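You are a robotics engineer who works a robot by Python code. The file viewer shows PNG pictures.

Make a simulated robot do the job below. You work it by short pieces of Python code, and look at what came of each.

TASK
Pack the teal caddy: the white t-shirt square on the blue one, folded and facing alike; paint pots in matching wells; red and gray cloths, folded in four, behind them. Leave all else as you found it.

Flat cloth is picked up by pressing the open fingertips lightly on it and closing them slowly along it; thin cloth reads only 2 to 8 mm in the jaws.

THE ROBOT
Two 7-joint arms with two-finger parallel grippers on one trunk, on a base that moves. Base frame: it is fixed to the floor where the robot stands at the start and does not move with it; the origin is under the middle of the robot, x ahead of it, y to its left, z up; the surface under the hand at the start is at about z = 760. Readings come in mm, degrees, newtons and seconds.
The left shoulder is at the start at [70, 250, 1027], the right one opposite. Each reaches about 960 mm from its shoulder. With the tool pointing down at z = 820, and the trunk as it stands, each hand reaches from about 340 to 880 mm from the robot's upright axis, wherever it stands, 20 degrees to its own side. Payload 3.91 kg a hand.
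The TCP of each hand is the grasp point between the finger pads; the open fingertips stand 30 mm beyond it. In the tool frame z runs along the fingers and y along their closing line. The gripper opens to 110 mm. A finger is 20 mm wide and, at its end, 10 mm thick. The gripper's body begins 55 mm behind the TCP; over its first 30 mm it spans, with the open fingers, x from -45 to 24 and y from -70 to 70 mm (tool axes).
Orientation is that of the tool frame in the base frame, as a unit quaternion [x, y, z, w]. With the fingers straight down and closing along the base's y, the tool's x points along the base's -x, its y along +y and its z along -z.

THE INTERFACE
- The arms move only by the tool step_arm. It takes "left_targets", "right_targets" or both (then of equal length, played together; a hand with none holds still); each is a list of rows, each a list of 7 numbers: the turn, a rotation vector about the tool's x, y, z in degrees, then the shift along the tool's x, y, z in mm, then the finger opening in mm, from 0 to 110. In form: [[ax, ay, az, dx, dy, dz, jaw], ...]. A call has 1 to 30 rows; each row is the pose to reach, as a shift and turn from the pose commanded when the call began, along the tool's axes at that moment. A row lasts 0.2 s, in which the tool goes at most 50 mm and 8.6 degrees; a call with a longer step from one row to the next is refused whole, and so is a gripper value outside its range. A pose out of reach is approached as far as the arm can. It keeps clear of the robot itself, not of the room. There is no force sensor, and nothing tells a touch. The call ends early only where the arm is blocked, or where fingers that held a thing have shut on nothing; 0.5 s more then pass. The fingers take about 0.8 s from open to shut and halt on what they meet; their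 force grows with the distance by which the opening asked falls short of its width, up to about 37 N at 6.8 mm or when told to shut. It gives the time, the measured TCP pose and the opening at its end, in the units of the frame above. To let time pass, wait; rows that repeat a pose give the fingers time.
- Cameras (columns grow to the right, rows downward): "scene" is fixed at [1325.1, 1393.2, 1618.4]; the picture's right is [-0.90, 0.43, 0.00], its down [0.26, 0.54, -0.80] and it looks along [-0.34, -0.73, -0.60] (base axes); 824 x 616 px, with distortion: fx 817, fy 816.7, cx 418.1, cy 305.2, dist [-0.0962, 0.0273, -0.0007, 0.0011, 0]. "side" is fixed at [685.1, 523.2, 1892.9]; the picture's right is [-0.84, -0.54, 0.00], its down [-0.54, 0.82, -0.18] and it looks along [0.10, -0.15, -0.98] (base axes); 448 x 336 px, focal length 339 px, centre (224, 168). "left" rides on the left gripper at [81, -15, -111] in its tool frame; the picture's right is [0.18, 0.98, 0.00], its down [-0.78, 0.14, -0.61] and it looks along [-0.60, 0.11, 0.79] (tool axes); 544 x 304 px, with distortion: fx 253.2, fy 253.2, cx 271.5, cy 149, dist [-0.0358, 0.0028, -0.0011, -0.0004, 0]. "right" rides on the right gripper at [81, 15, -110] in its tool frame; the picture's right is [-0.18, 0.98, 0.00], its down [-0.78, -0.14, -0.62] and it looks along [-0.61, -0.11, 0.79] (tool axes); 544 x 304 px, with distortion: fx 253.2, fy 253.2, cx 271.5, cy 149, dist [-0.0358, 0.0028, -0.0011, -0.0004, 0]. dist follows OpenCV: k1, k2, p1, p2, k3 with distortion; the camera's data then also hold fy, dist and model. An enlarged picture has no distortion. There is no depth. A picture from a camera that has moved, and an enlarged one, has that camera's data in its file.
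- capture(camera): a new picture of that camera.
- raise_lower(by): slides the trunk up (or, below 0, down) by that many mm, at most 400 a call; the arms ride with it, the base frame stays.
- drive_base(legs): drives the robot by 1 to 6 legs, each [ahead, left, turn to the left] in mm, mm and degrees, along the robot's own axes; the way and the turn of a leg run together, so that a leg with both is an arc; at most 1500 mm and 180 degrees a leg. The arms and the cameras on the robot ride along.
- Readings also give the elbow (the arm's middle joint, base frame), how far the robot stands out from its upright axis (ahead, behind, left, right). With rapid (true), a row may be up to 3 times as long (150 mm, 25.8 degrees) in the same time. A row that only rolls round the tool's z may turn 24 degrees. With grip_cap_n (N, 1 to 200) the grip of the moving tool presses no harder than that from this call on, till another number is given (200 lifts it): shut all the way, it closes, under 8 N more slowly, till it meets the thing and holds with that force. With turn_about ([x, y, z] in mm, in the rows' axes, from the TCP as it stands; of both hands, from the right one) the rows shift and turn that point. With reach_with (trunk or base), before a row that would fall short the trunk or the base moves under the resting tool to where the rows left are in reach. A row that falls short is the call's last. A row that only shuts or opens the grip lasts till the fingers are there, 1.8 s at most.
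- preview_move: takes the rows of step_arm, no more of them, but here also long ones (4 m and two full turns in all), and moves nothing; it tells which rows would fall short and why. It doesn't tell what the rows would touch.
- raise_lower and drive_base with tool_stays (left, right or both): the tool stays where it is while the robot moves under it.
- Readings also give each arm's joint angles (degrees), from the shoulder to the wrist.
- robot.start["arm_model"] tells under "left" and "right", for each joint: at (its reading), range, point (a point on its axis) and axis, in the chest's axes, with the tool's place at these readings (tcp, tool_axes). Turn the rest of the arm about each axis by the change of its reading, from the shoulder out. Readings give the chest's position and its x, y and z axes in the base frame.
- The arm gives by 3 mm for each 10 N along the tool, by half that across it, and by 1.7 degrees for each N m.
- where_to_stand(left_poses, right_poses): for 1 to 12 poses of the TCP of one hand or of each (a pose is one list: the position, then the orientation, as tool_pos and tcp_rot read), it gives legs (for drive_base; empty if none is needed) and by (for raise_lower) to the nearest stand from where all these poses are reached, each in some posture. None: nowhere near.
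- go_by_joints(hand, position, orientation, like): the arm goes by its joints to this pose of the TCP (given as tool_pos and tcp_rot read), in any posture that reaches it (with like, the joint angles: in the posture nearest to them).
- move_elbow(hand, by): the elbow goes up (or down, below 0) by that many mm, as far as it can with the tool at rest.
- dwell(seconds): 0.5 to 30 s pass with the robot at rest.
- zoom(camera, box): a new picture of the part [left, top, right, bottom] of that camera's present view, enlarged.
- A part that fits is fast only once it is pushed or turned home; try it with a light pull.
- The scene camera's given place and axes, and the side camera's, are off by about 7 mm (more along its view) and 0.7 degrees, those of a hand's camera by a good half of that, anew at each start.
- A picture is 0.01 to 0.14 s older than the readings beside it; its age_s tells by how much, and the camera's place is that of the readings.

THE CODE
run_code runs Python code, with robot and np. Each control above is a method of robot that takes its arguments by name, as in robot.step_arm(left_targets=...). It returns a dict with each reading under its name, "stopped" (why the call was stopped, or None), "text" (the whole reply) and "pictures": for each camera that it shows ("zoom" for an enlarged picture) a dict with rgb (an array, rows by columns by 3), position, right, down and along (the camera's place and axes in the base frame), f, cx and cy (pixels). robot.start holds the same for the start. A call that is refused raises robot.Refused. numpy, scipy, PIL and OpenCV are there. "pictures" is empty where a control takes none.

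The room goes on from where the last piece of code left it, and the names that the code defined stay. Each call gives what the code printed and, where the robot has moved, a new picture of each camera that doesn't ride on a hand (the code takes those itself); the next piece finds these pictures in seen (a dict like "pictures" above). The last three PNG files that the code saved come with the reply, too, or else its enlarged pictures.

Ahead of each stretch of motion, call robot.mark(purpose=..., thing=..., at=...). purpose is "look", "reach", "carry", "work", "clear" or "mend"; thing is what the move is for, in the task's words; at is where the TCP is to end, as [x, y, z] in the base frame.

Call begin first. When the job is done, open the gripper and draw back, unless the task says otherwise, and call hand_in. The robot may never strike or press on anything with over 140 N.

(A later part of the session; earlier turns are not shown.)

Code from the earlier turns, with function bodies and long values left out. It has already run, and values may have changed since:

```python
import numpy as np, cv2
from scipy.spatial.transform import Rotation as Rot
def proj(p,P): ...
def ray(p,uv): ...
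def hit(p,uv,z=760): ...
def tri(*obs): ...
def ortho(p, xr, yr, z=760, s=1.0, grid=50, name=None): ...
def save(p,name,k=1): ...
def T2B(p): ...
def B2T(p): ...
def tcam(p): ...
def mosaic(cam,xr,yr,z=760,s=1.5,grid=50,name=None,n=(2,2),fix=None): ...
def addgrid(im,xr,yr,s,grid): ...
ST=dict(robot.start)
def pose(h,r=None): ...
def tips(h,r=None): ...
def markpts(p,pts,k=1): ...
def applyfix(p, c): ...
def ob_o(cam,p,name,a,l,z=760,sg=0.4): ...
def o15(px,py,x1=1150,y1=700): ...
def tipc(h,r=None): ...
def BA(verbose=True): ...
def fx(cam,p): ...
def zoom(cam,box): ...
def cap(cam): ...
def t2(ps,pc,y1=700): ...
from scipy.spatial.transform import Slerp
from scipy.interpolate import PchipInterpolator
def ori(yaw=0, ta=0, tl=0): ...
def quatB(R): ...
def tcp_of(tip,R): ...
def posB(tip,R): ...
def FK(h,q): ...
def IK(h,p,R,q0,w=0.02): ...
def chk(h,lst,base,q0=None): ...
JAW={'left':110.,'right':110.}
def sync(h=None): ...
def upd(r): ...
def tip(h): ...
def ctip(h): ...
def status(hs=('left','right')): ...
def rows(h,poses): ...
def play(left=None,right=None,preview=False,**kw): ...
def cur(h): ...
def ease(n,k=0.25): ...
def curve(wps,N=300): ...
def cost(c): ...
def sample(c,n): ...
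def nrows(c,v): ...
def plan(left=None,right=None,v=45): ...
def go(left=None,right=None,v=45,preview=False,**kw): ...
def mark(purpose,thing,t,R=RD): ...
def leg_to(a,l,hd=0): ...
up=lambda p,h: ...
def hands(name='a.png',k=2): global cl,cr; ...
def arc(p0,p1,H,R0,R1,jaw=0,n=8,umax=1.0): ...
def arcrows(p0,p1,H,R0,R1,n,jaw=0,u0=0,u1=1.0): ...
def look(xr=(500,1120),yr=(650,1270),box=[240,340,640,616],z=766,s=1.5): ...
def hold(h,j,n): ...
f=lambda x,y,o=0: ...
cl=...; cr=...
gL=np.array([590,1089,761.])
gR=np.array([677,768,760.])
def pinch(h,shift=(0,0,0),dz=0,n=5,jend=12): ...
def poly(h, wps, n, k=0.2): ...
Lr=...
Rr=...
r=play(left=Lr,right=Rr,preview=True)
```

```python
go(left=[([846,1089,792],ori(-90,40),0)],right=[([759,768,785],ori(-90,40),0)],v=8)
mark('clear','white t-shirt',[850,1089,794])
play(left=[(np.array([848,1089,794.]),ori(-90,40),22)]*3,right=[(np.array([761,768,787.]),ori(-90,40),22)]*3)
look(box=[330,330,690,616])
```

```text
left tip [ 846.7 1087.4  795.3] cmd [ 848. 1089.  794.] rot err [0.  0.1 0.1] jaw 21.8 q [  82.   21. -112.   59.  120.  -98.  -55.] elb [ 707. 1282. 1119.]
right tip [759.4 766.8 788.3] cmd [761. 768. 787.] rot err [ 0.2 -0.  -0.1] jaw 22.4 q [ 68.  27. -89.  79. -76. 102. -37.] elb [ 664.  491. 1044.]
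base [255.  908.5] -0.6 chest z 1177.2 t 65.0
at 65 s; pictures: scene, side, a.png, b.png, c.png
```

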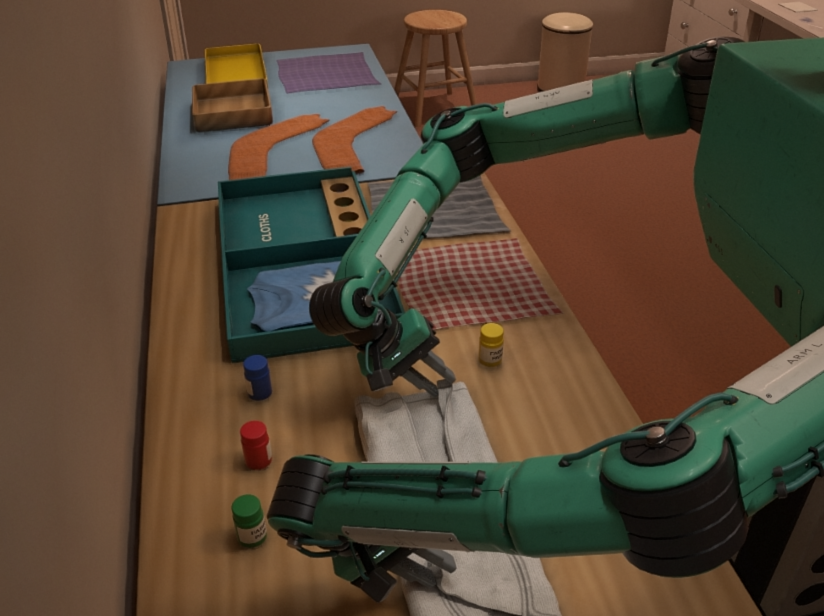

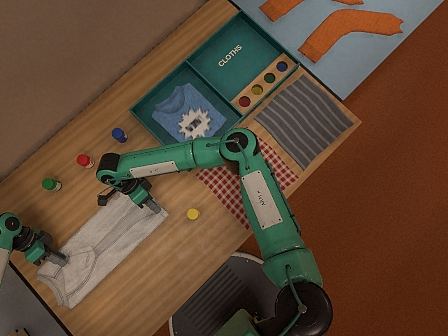

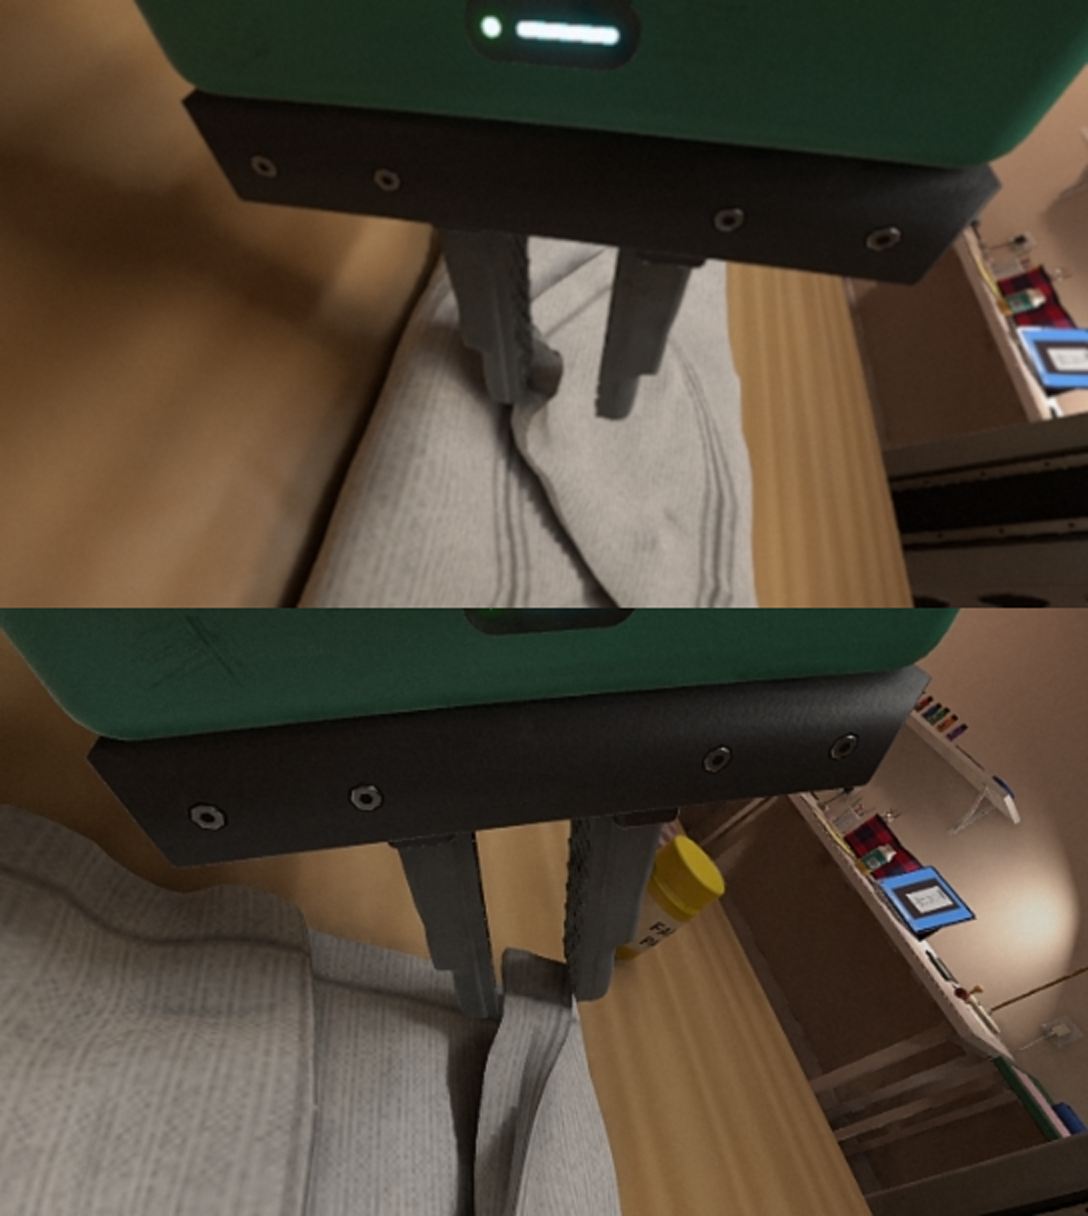

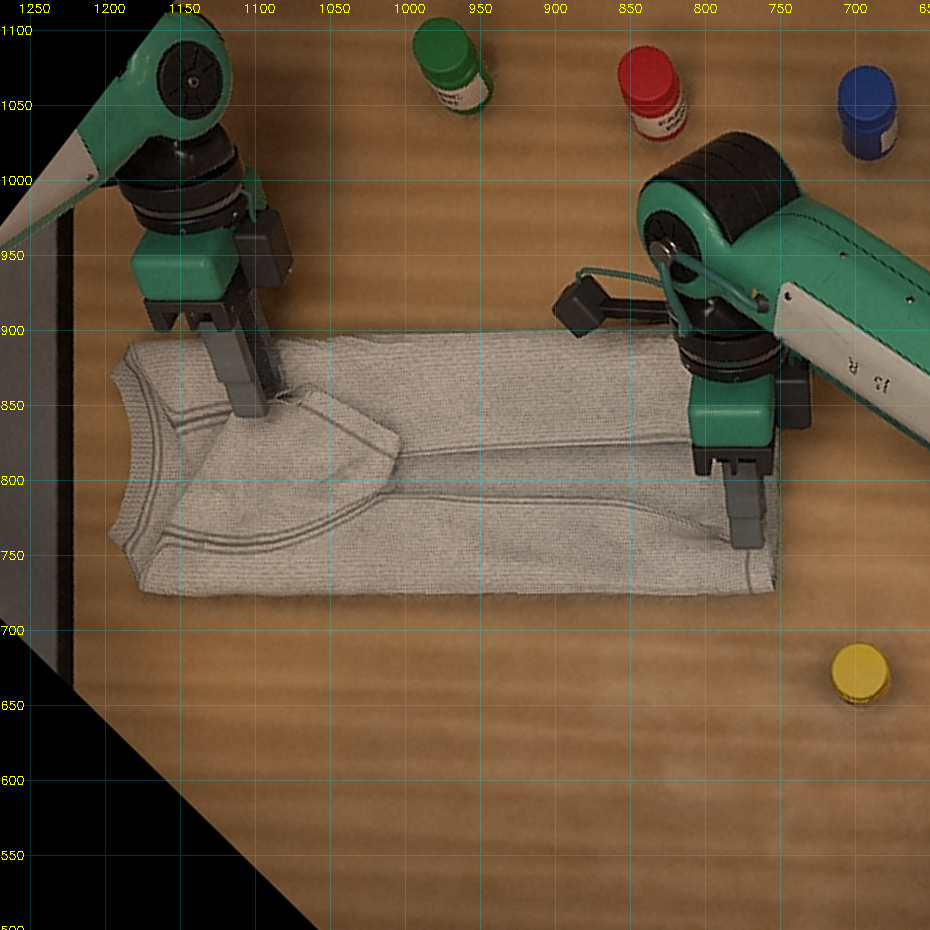

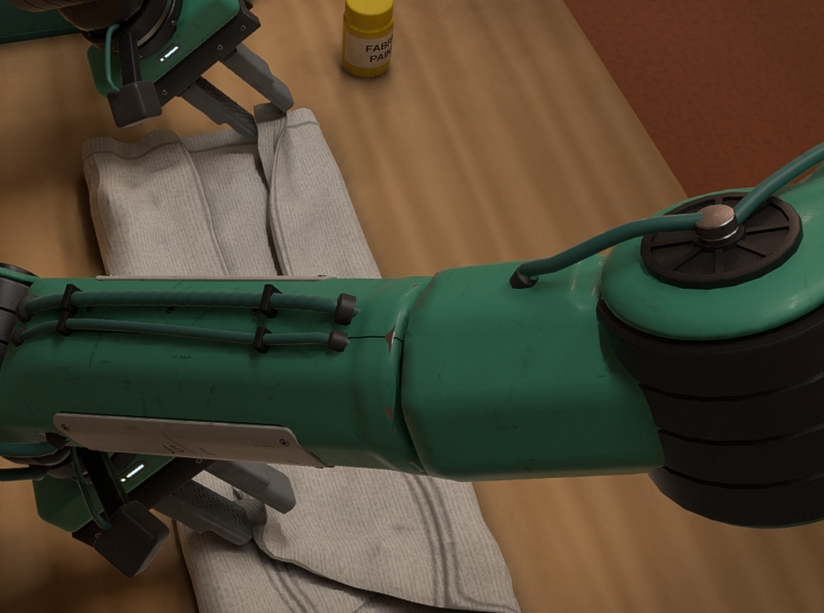

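```python
mark('clear','white t-shirt',[900,1110,850])
Lr=poly('left',[([846,1089,789],ori(-90,24),22),([858,1089,787],ori(-90,12),22),([880,1089,786],ori(-90,4),22),([900,1089,789],ori(-90,0),22),([912,1095,815],ori(-95,0),26),([905,1115,850],ori(-115,0),32)],16)
Rr=poly('right',[([758,768,782],ori(-90,24),22),([766,768,780],ori(-90,12),22),([785,768,779],ori(-90,4),22),([803,768,781],ori(-90,0),22),([810,772,810],ori(-85,0),26),([795,800,850],ori(-65,0),32)],16)
play(left=Lr,right=Rr); look(box=[330,330,690,616])
```

```text
left tip [ 904.3 1113.6  851.4] cmd [ 905. 1115.  850.] rot err [0. 0. 0.] jaw 32.6 q [  96.   35. -115.   89.   96.  -69.  -63.] elb [ 669. 1373. 1205.]
right tip [794.  798.7 850.4] cmd [795. 800. 850.] rot err [-0.1  0.2  0.1] jaw 32.6 q [  78.   33.  -90.  106. -102.   86.  -42.] elb [ 661.  452. 1104.]
base [255.  908.5] -0.6 chest z 1177.4 t 68.8
at 69 s; pictures: scene, side, a.png, b.png, c.png
```

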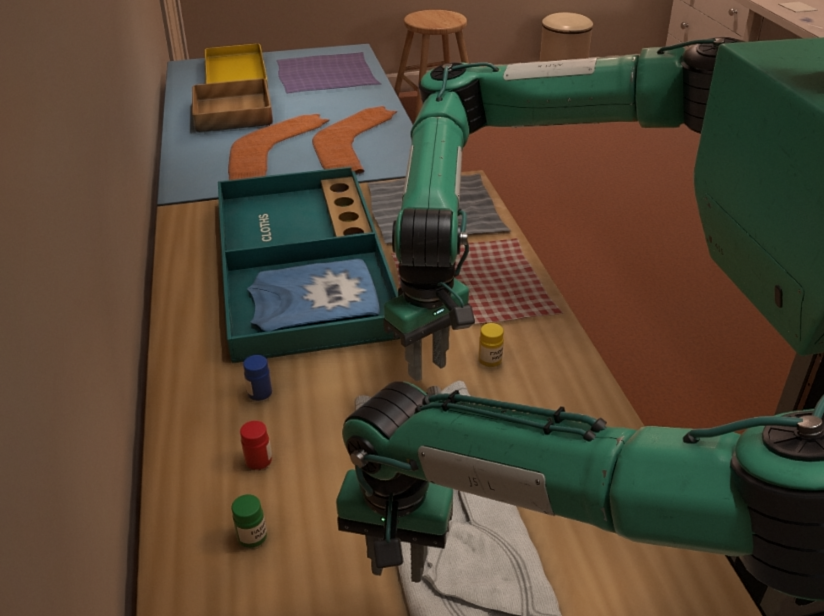

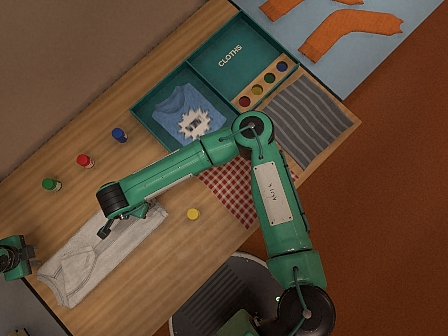

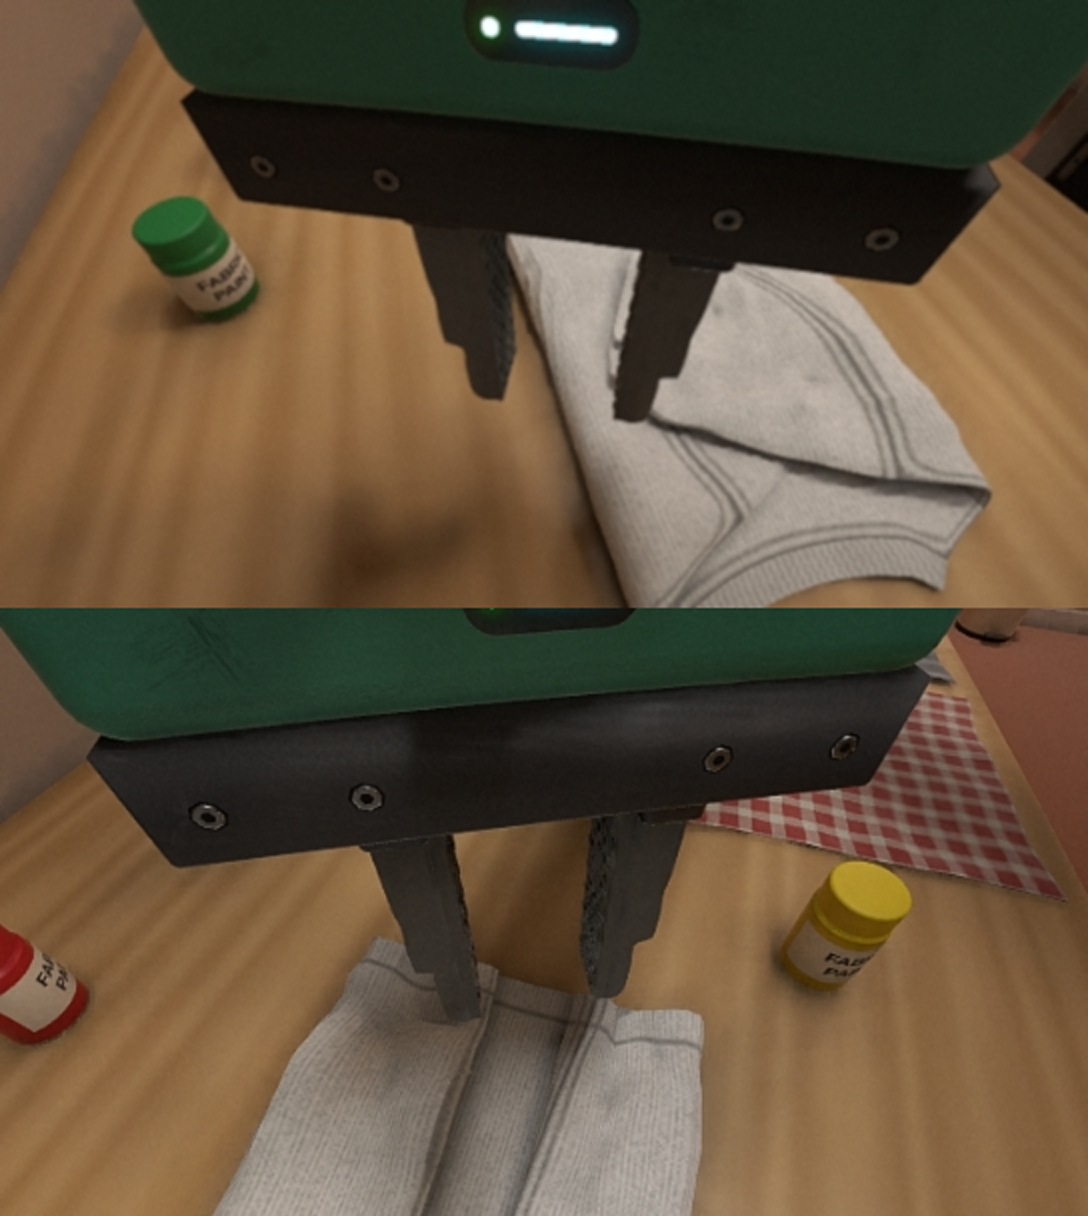

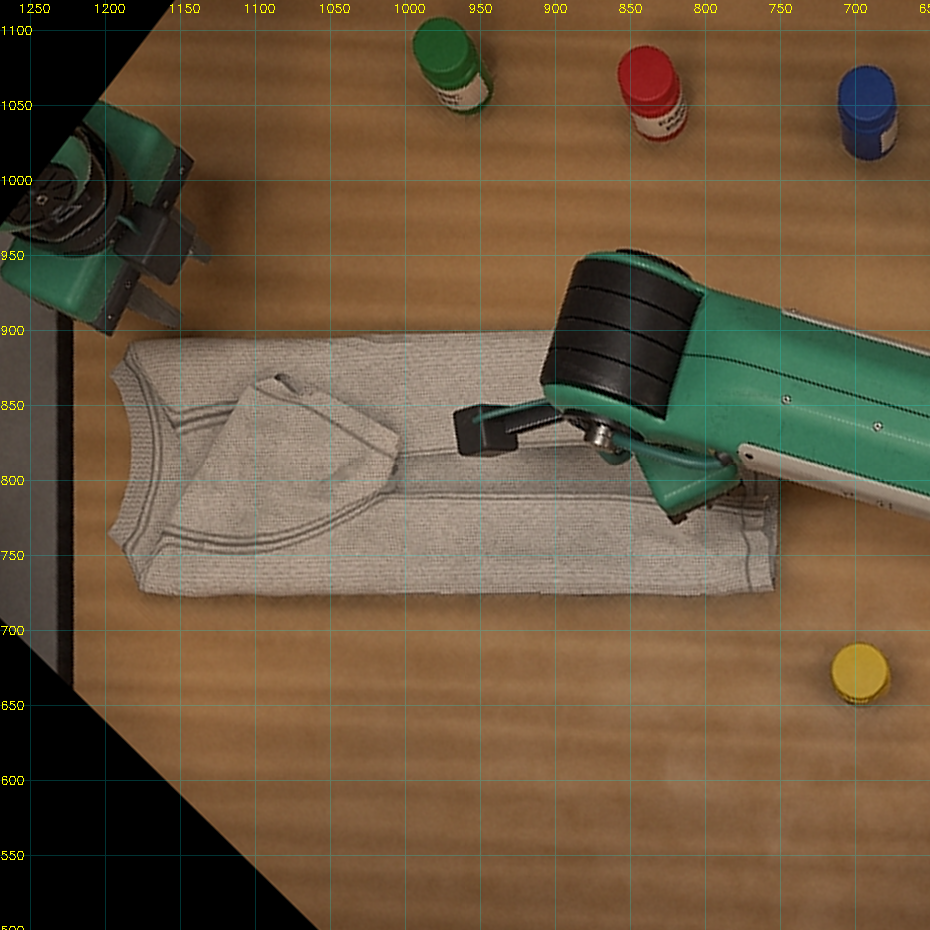

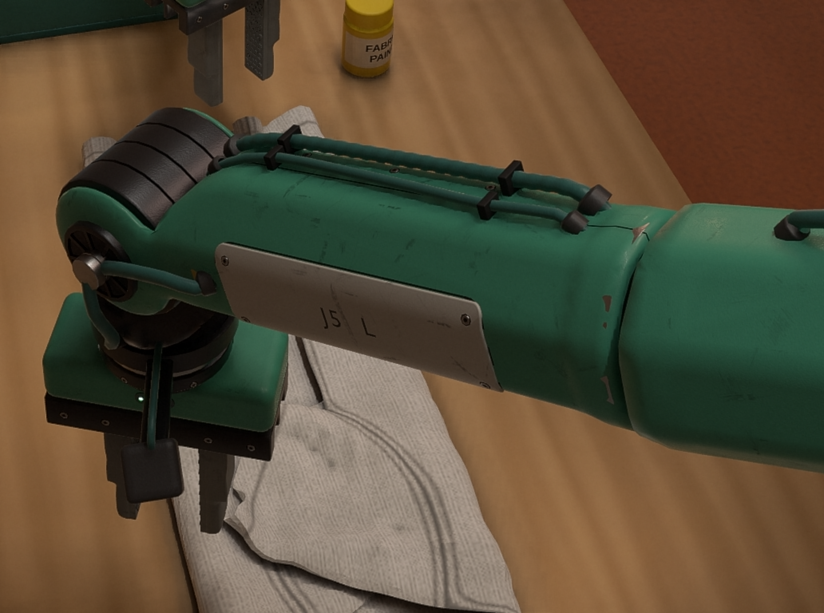

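```python
def caps(h,q,B):
    p,R,pts=FK(h,q); o=np.array(B[:3],float); Rb=Rot.from_euler('z',B[3],degrees=True).as_matrix()
    W=lambda x: Rb@x+o
    T=lambda x: W(p+R@np.array(x,float))
    sy=-15 if h=='left' else 15
    return [(W(pts[1]),W(pts[3]),55),(W(pts[3]),W(pts[5]),47),(W(pts[5]),T([0,0,-130]),47),(T([0,-45,-90]),T([0,45,-90]),30),(T([-25,0,-85]),T([-25,0,-100]),25),(T([88,sy,-120]),T([30,0,-150]),22),(T([0,0,-55]),T([0,0,20]),15)]
def segd(a,b,c,d):
    u=np.linspace(0,1,25)[:,None]; A=a+(b-a)*u; C=c+(d-c)*u
    return np.linalg.norm(A[:,None]-C[None],axis=2).min()
def both(seq,B,qL=None,qR=None):
    qL=np.array(qL if qL is not None else ST['left_joint angles']);qR=np.array(qR if qR is not None else ST['right_joint angles'])
    Rb=Rot.from_euler('z',B[3],degrees=True).as_matrix()
    for (tl,Rl),(tr,Rr) in seq:
        qL,eL=IK('left',Rb.T@(tcp_of(tl,Rl)-B[:3]),Rb.T@Rl,qL); qR,eR=IK('right',Rb.T@(tcp_of(tr,Rr)-B[:3]),Rb.T@Rr,qR)
        d=min((segd(a[0],a[1],b[0],b[1])-a[2]-b[2],i,j) for i,a in enumerate(caps('left',qL,B)) for j,b in enumerate(caps('right',qR,B)))
        print(np.round(tl),qL,eL,qR,eR,'clear',round(d[0]),d[1:])
    return qL,qR
seq=[(([879,1150,800],ori(-150)),([738,1000,830],ori(-30))),(([879,1171,762],ori(-180,0,3)),([738,1161,762],ori(0,0,3))),(([879,975,945],ori(-180,0,-12)),([738,975,935],ori(0,0,-12))),(([879,800,795],ori(-180,0,-30)),([738,810,795],ori(0,0,-30)))]
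for B in ([255,908,1177,0],[290,830,1177,0],[290,900,1177,-15],[300,880,1177,-10]):
    print(B); both(seq,np.array(B,float))
```

```text
[255, 908, 1177, 0]
[ 879 1150  800] [  87.   40. -110.   89.   88.  -68. -101.] 0.0 [  79.    6.  -97.   94. -101.   83.  -61.] 0.0 clear 84 (4, 3)
[ 879 1171  762] [  81.   42. -106.   86.   87.  -66. -135.] 0.0 [  69.  -20.  -96.   59. -108.   84.  -99.] 0.1 clear 14 (1, 1)
[879 975 945] [  99.   16. -107.   83.   96.  -88. -115.] 0.0 [ 82.  17. -85. 105. -97.  83. -92.] 0.0 clear 30 (1, 1)
[879 800 795] [  72.  -23.  -94.   32.   62. -103. -123.] 0.8 [  63.   48.  -87.  113.  -99.   54. -119.] 0.0 clear 14 (1, 2)
[290, 830, 1177, 0]
[ 879 1150  800] [  88.   51. -111.   95.   87.  -68. -105.] 0.0 [  78.   -5.  -97.   88. -102.   84.  -56.] 0.0 clear 85 (4, 3)
[ 879 1171  762] [  81.   53. -106.   91.   86.  -65. -141.] 0.0 [  62.  -23.  -90.   61. -118.   86.  -96.] 45.6 clear 55 (1, 1)
[879 975 945] [ 101.   28. -107.   96.   93.  -88. -114.] 0.0 [  78.    5.  -82.  101. -101.   87.  -85.] 0.0 clear 32 (1, 1)
[879 800 795] [  84.   -8. -114.   63.   86.  -95. -108.] 0.0 [  59.   39.  -85.  116. -110.   58. -105.] 0.0 clear 33 (1, 2)
[290, 900, 1177, -15]
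[ 879 1150  800] [  87.   67. -111.  108.   81.  -68.  -93.] 0.0 [  76.  -11.  -97.   86. -103.   85.  -66.] 0.0 clear 82 (4, 3)
[ 879 1171  762] [  79.   69. -107.  104.   81.  -62. -128.] 0.0 [  56.  -23.  -90.   71. -124.   88. -102.] 71.8 clear 88 (4, 4)
[879 975 945] [ 101.   41. -107.  105.   93.  -90. -102.] 0.0 [  76.   -2.  -82.   98. -101.   88.  -97.] 0.0 clear 45 (4, 4)
[879 800 795] [  86.    2. -116.   68.   91.  -94.  -99.] 0.0 [  59.   30.  -82.  107. -102.   64. -123.] 0.0 clear 40 (4, 4)
[300, 880, 1177, -10]
[ 879 1150  800] [  87.   62. -111.  106.   82.  -68.  -95.] 0.0 [  77.   -9.  -97.   89. -103.   85.  -61.] 0.0 clear 79 (4, 3)
[ 879 1171  762] [  79.   65. -107.  102.   81.  -63. -130.] 0.0 [  58.  -23.  -90.   69. -123.   88.  -99.] 59.2 clear 75 (3, 4)
[879 975 945] [ 101.   36. -107.  104.   93.  -89. -104.] 0.0 [  77.    1.  -82.  101. -101.   88.  -92.] 0.0 clear 38 (1, 1)
[879 800 795] [  86.   -2. -116.   68.   91.  -94. -100.] 0.0 [  59.   34.  -84.  112. -105.   62. -116.] 0.0 clear 38 (1, 1)
at 69 s; pictures: none, as the robot has not moved
```

```python
gL=np.array([881,1173,762.]); gR=np.array([739,1162,762.])
P=plan(left=[([890,1160,835],ori(-160,0,2),38),(up(gL,40),ori(-180,0,3),38)],right=[([750,960,850],ori(-28),36),([738,1120,830],ori(-3,0,2),38),(up(gR,40),ori(0,0,3),38)],v=45)
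print(len(P['left']))
r=play(left=P['left']+[(gL,ori(-180,0,3),38)],right=P['right']+[(gR,ori(0,0,3),38)],preview=True)
both([((a[0],a[1]),(b[0],b[1])) for a,b in list(zip(P['left'],P['right']))[1::2]],np.array([255,908,1177,-0.6]));
```

```text
12
every row is in reach
[ 903. 1123.  850.] [  91.   37. -109.   86.   93.  -72.  -72.] 0.0 [  80.   29.  -95.  104. -100.   83.  -47.] 0.0 clear 196 (4, 5)
[ 899. 1137.  847.] [  89.   40. -105.   87.   90.  -74.  -86.] 0.0 [ 83.  21. -98. 103. -99.  82. -55.] 0.0 clear 172 (4, 3)
[ 895. 1150.  842.] [  86.   42. -102.   88.   89.  -74. -100.] 0.0 [ 84.  11. -99.  97. -97.  81. -65.] 0.0 clear 118 (4, 3)
[ 890. 1160.  835.] [  84.   44. -100.   89.   88.  -74. -115.] 0.0 [  83.   -2. -100.   86.  -96.   81.  -76.] 0.0 clear 73 (4, 3)
[ 884. 1169.  815.] [  82.   45.  -99.   89.   86.  -73. -128.] 0.0 [ 79. -15. -98.  71. -99.  84. -91.] 0.0 clear 38 (1, 1)
[ 881. 1173.  802.] [  80.   45.  -98.   89.   85.  -72. -135.] 0.0 [  73.  -21.  -95.   61. -105.   86.  -98.] 0.0 clear 12 (1, 1)
at 69 s; pictures: scene, side
```

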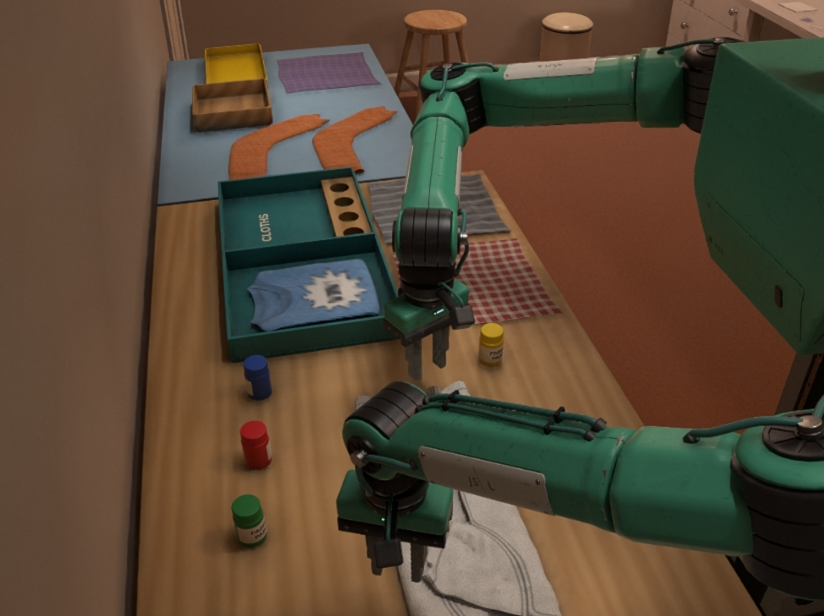

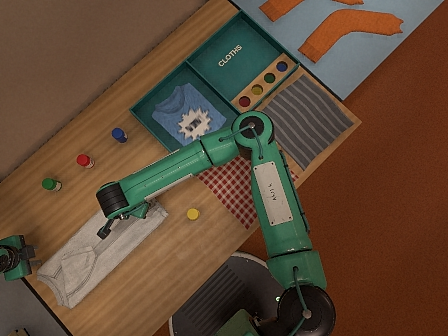

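```python
OL=ori(-180,4,3); OR=ori(0,-4,3)
P=plan(left=[([890,1160,835],ori(-160,3,2),38),(up(gL,36),OL,38)],right=[([750,960,850],ori(-28,-2),36),([738,1120,830],ori(-3,-4,2),38),(up(gR,36),OR,38)],v=45)
mark('reach','white t-shirt',gL)
play(**P); status(); hands()
a=ortho(cl,(780,940),(1080,1240),z=768,s=3.2,grid=20);b=ortho(cr,(680,840),(1080,1240),z=768,s=3.2,grid=20)
save(np.hstack([a,b]),'b.png')
```

```text
left tip [ 879.5 1172.5  799.3] cmd [ 881. 1173.  798.] rot err [ 0.   0.1 -0.1] jaw 38.8 q [  90.   42. -114.   88.   96.  -67. -136.] elb [ 641. 1412. 1170.]
right tip [ 737.6 1162.1  798.9] cmd [ 739. 1162.  798.] rot err [-0.1 -0.  -0.2] jaw 38.8 q [  76.  -20.  -99.   67. -105.   84.  -91.] elb [ 686.  809. 1083.]
base [255.  908.5] -0.6 chest z 1175.8 t 71.8
at 72 s; pictures: scene, side, a.png, b.png
```

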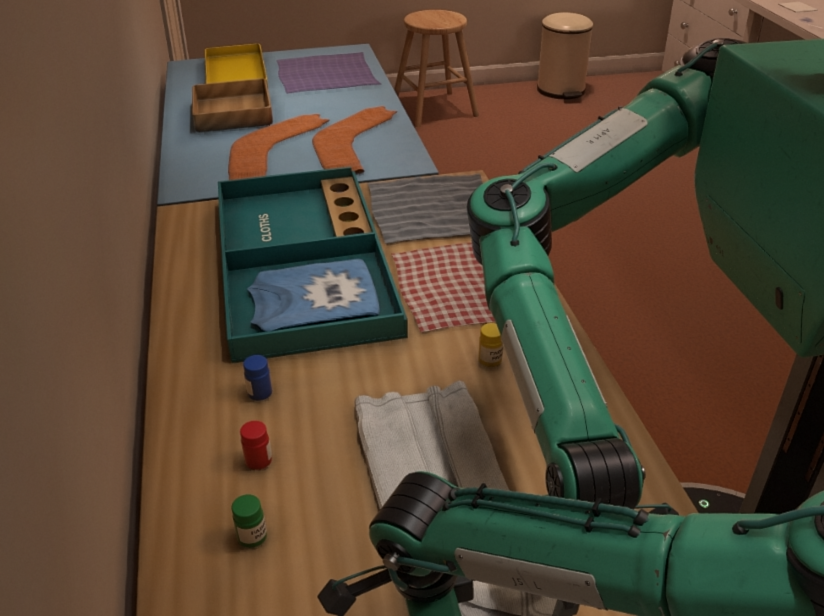

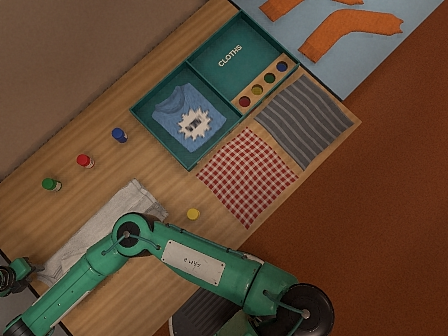

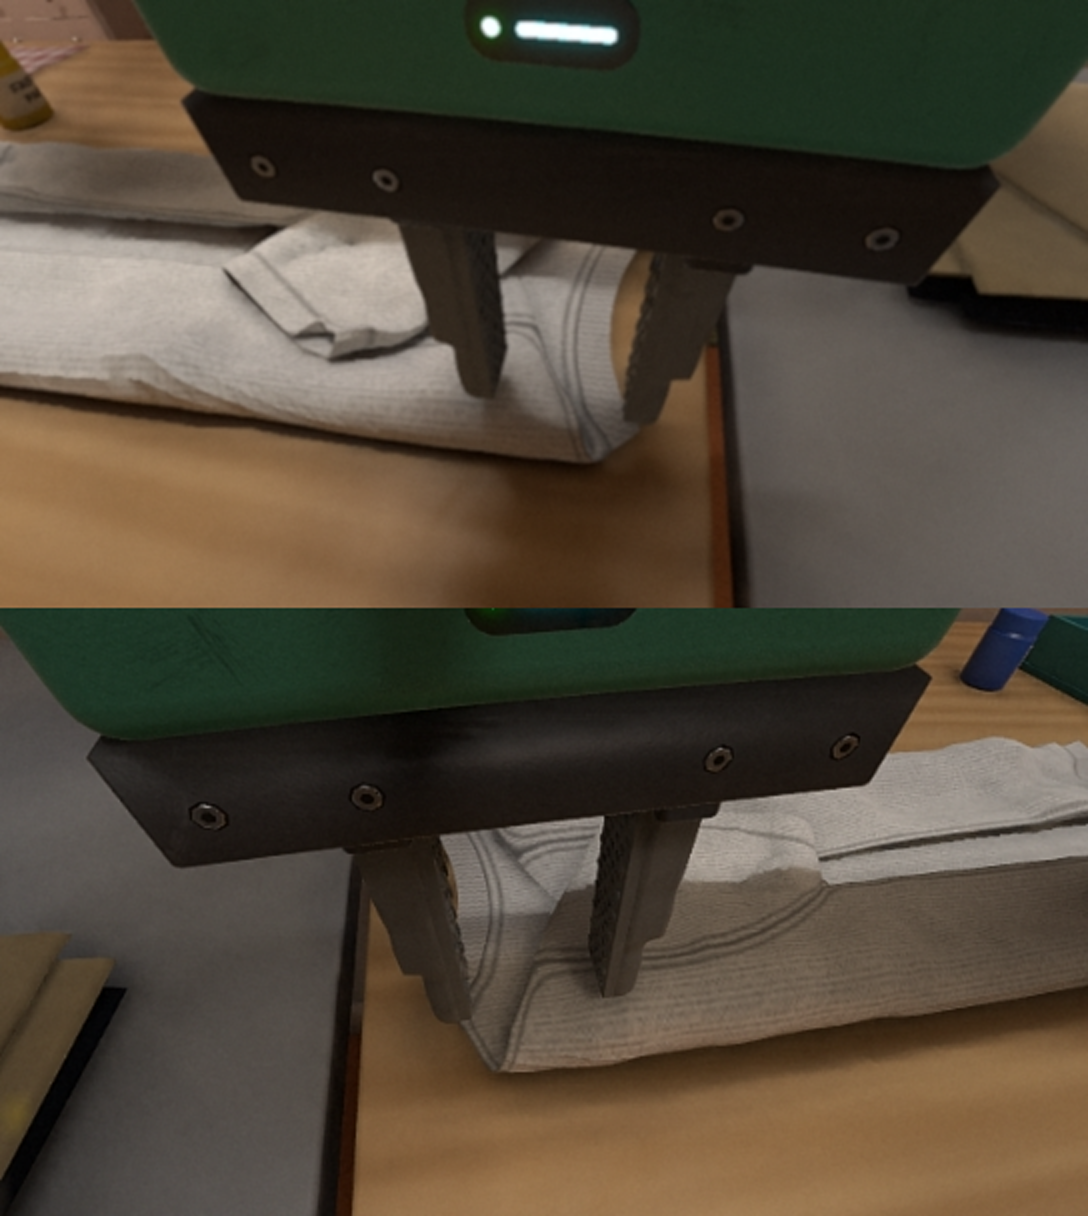

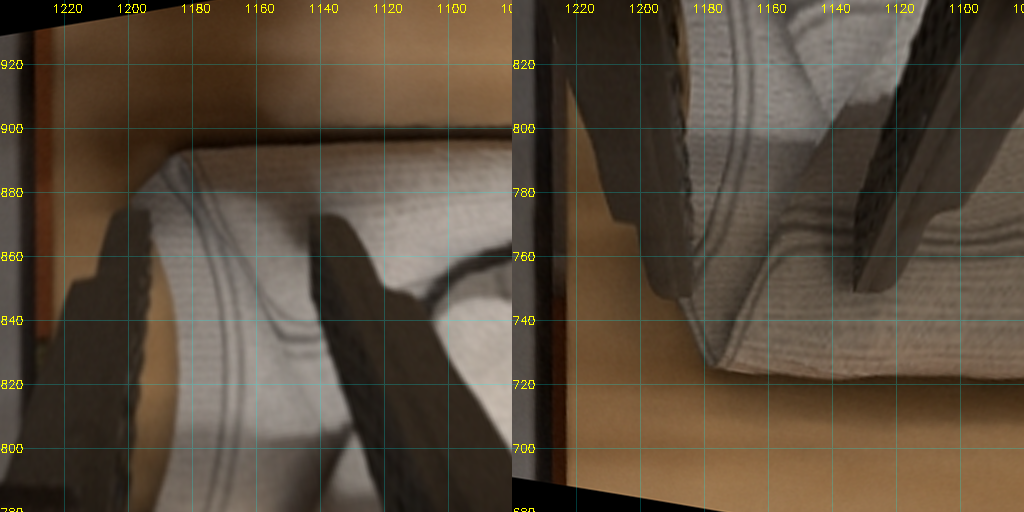

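```python
gL=np.array([881,1170,762.5]); gR=np.array([740,1159,760.])
go(left=[(gL,OL,38)],right=[(gR,OR,38)],v=14); status(); hands()
```

```text
left tip [ 880.2 1168.4  766.8] cmd [ 881.  1170.   762.5] rot err [-0.4  0.  -0.2] jaw 35.5 q [  87.   41. -114.   86.   95.  -65. -137.] elb [ 646. 1405. 1150.]
right tip [ 737.7 1158.2  762.2] cmd [ 740. 1159.  760.] rot err [-0.3 -0.  -0.1] jaw 35.9 q [  73.  -20. -102.   65. -106.   81.  -92.] elb [ 680.  810. 1065.]
base [255.  908.5] -0.6 chest z 1176.0 t 73.2
at 73 s; pictures: scene, side, a.png
```

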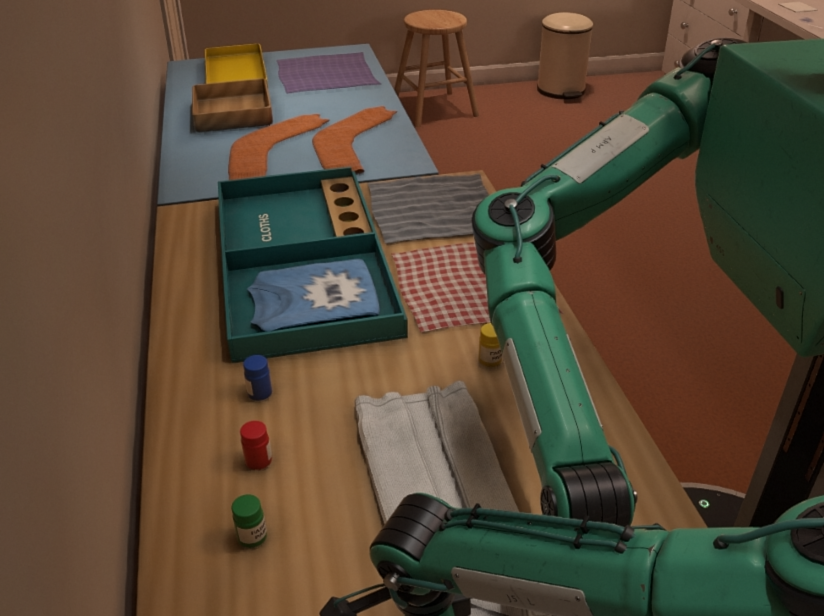

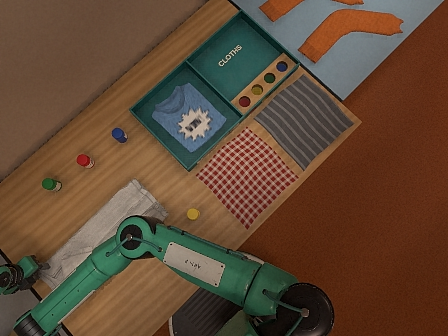

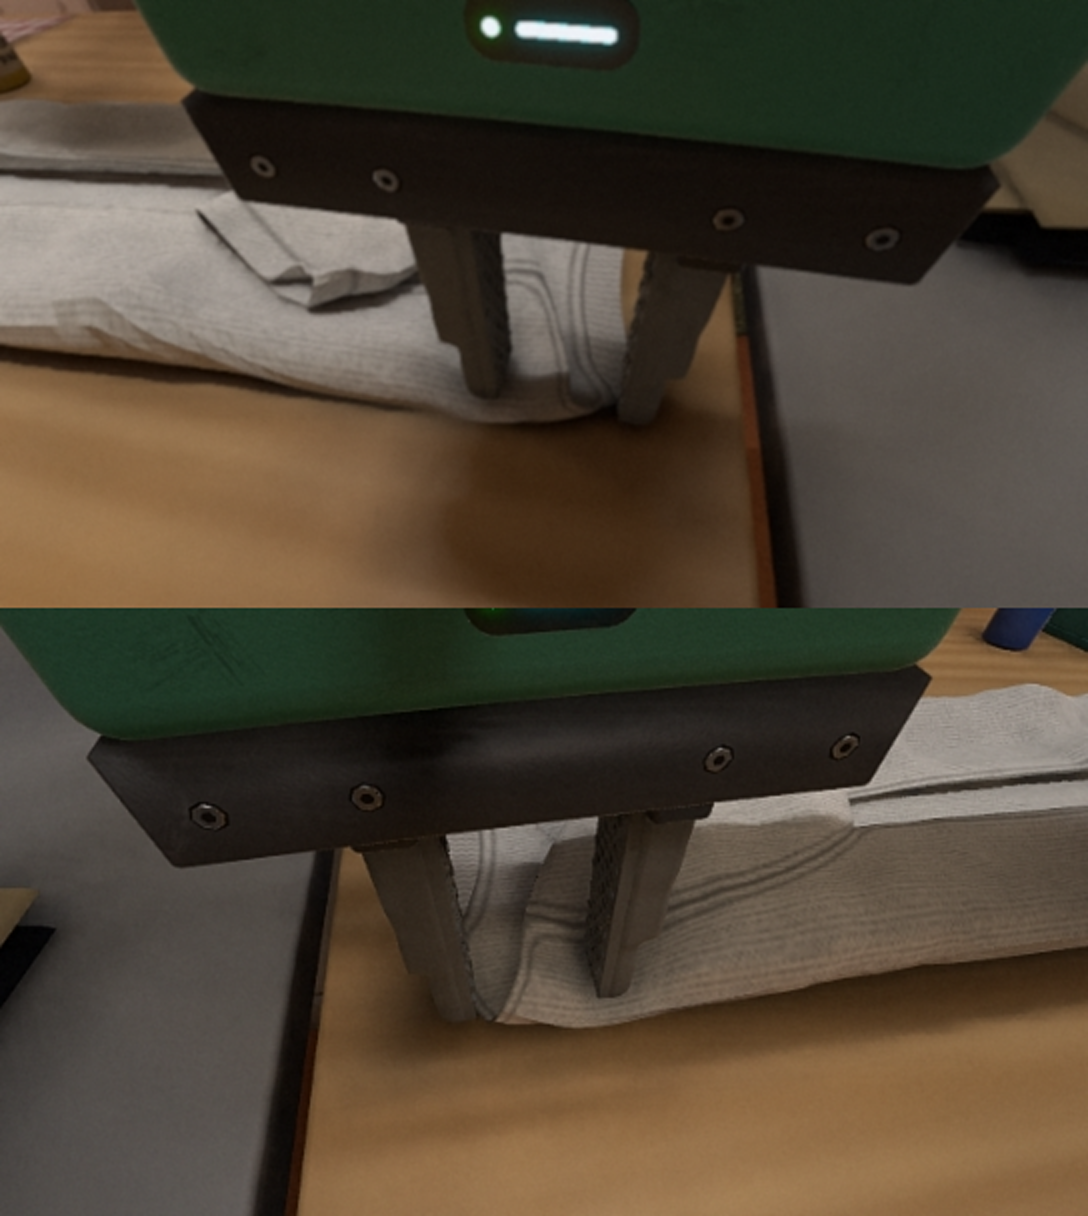

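```python
JAW['left']=36;JAW['right']=36
play(left=pinch('left',(0,-15,0),dz=0,n=5),right=pinch('right',(0,-15,0),dz=-1,n=5)); status(); hands()
```

```text
left tip [ 880.5 1154.8  767.4] cmd [ 881.  1155.   762.5] rot err [-0.1 -0.2  0. ] jaw 3.7 q [  88.   40. -114.   86.   95.  -64. -135.] elb [ 652. 1396. 1153.]
right tip [ 738.  1144.5  761.9] cmd [ 740. 1144.  759.] rot err [-0.  -0.1  0.2] jaw 4.4 q [  74.  -18. -102.   68. -106.   81.  -92.] elb [ 687.  795. 1065.]
base [255.  908.5] -0.6 chest z 1174.1 t 75.2
at 75 s; pictures: scene, side, a.png
```

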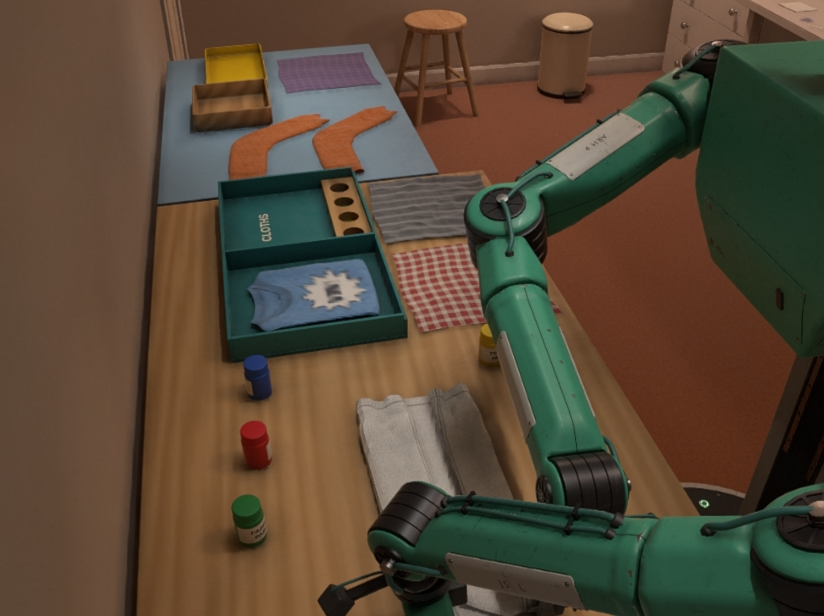

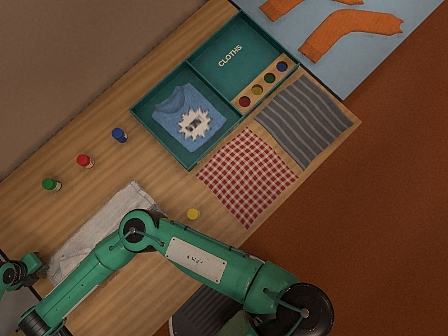

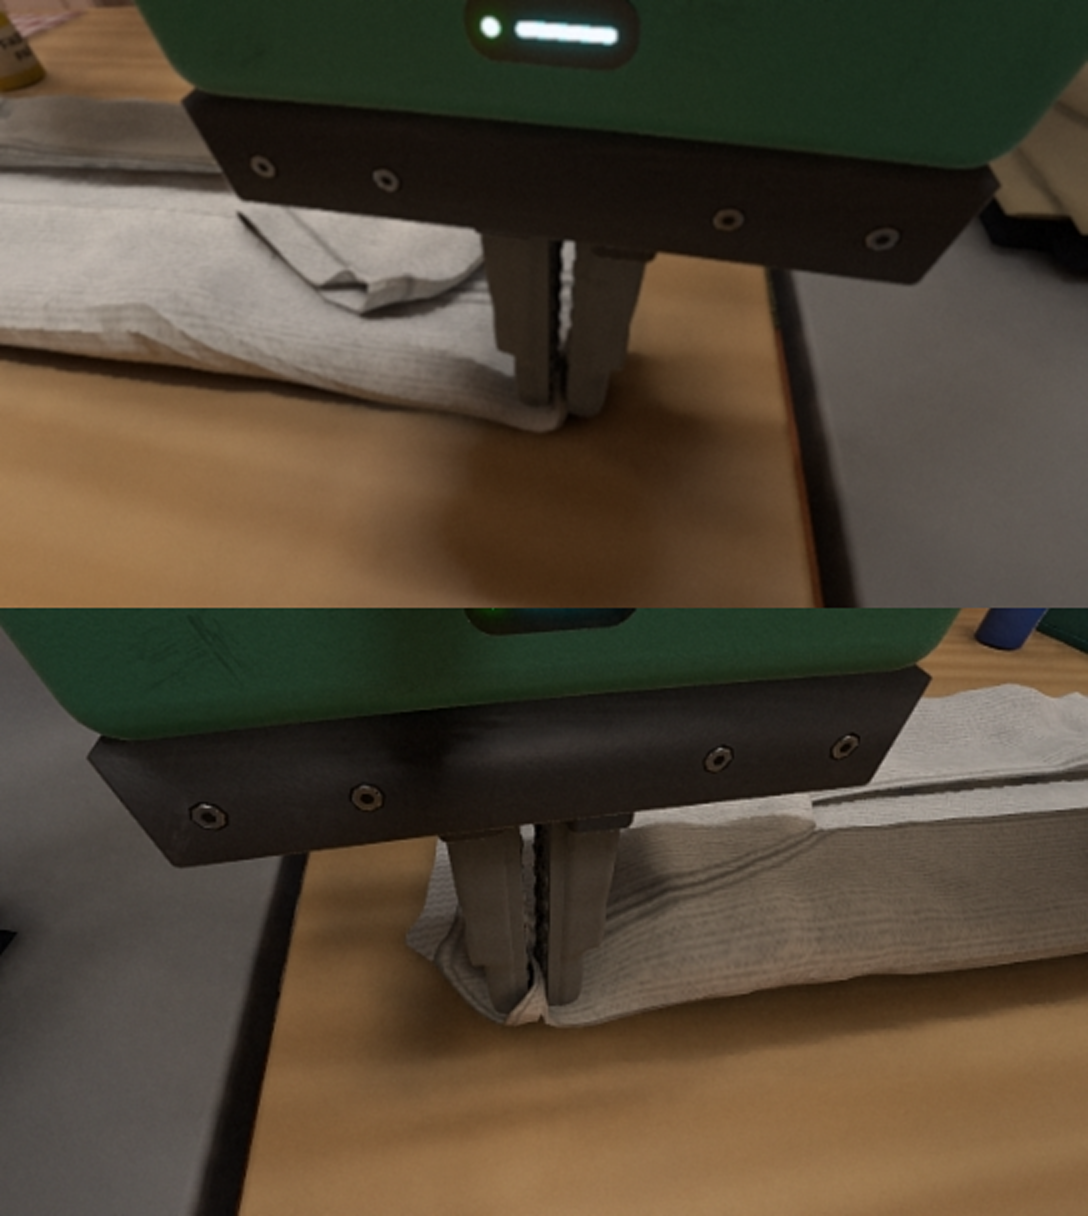

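```python
mark('work','white t-shirt',[880,795,795])
Lr=poly('left',[([881,1118,812],ori(-180,4,0),0),([881,1070,866],ori(-180,4,-4),0),([881,1020,912],ori(-180,4,-8),0),([881,974,938],ori(-180,4,-12),0)],15)
Rr=poly('right',[([740,1109,806],ori(0,-4,0),0),([740,1064,857],ori(0,-4,-4),0),([740,1017,902],ori(0,-4,-8),0),([740,974,927],ori(0,-4,-12),0)],15)
play(left=Lr,right=Rr); look(box=[280,280,700,616])
```

```text
left tip [879.3 972.3 939.1] cmd [881. 974. 938.] rot err [-0.2 -0.2  0.2] jaw 3.7 q [ 102.   15. -110.   83.  102.  -87. -115.] elb [ 716. 1242. 1247.]
right tip [739.  972.2 928.2] cmd [740. 974. 927.] rot err [0.1 0.1 0.1] jaw 4.1 q [  84.   17.  -88.  110. -100.   80.  -88.] elb [ 711.  556. 1134.]
base [255.  908.5] -0.6 chest z 1176.4 t 78.4
at 80 s; pictures: scene, side, a.png, b.png, c.png
```

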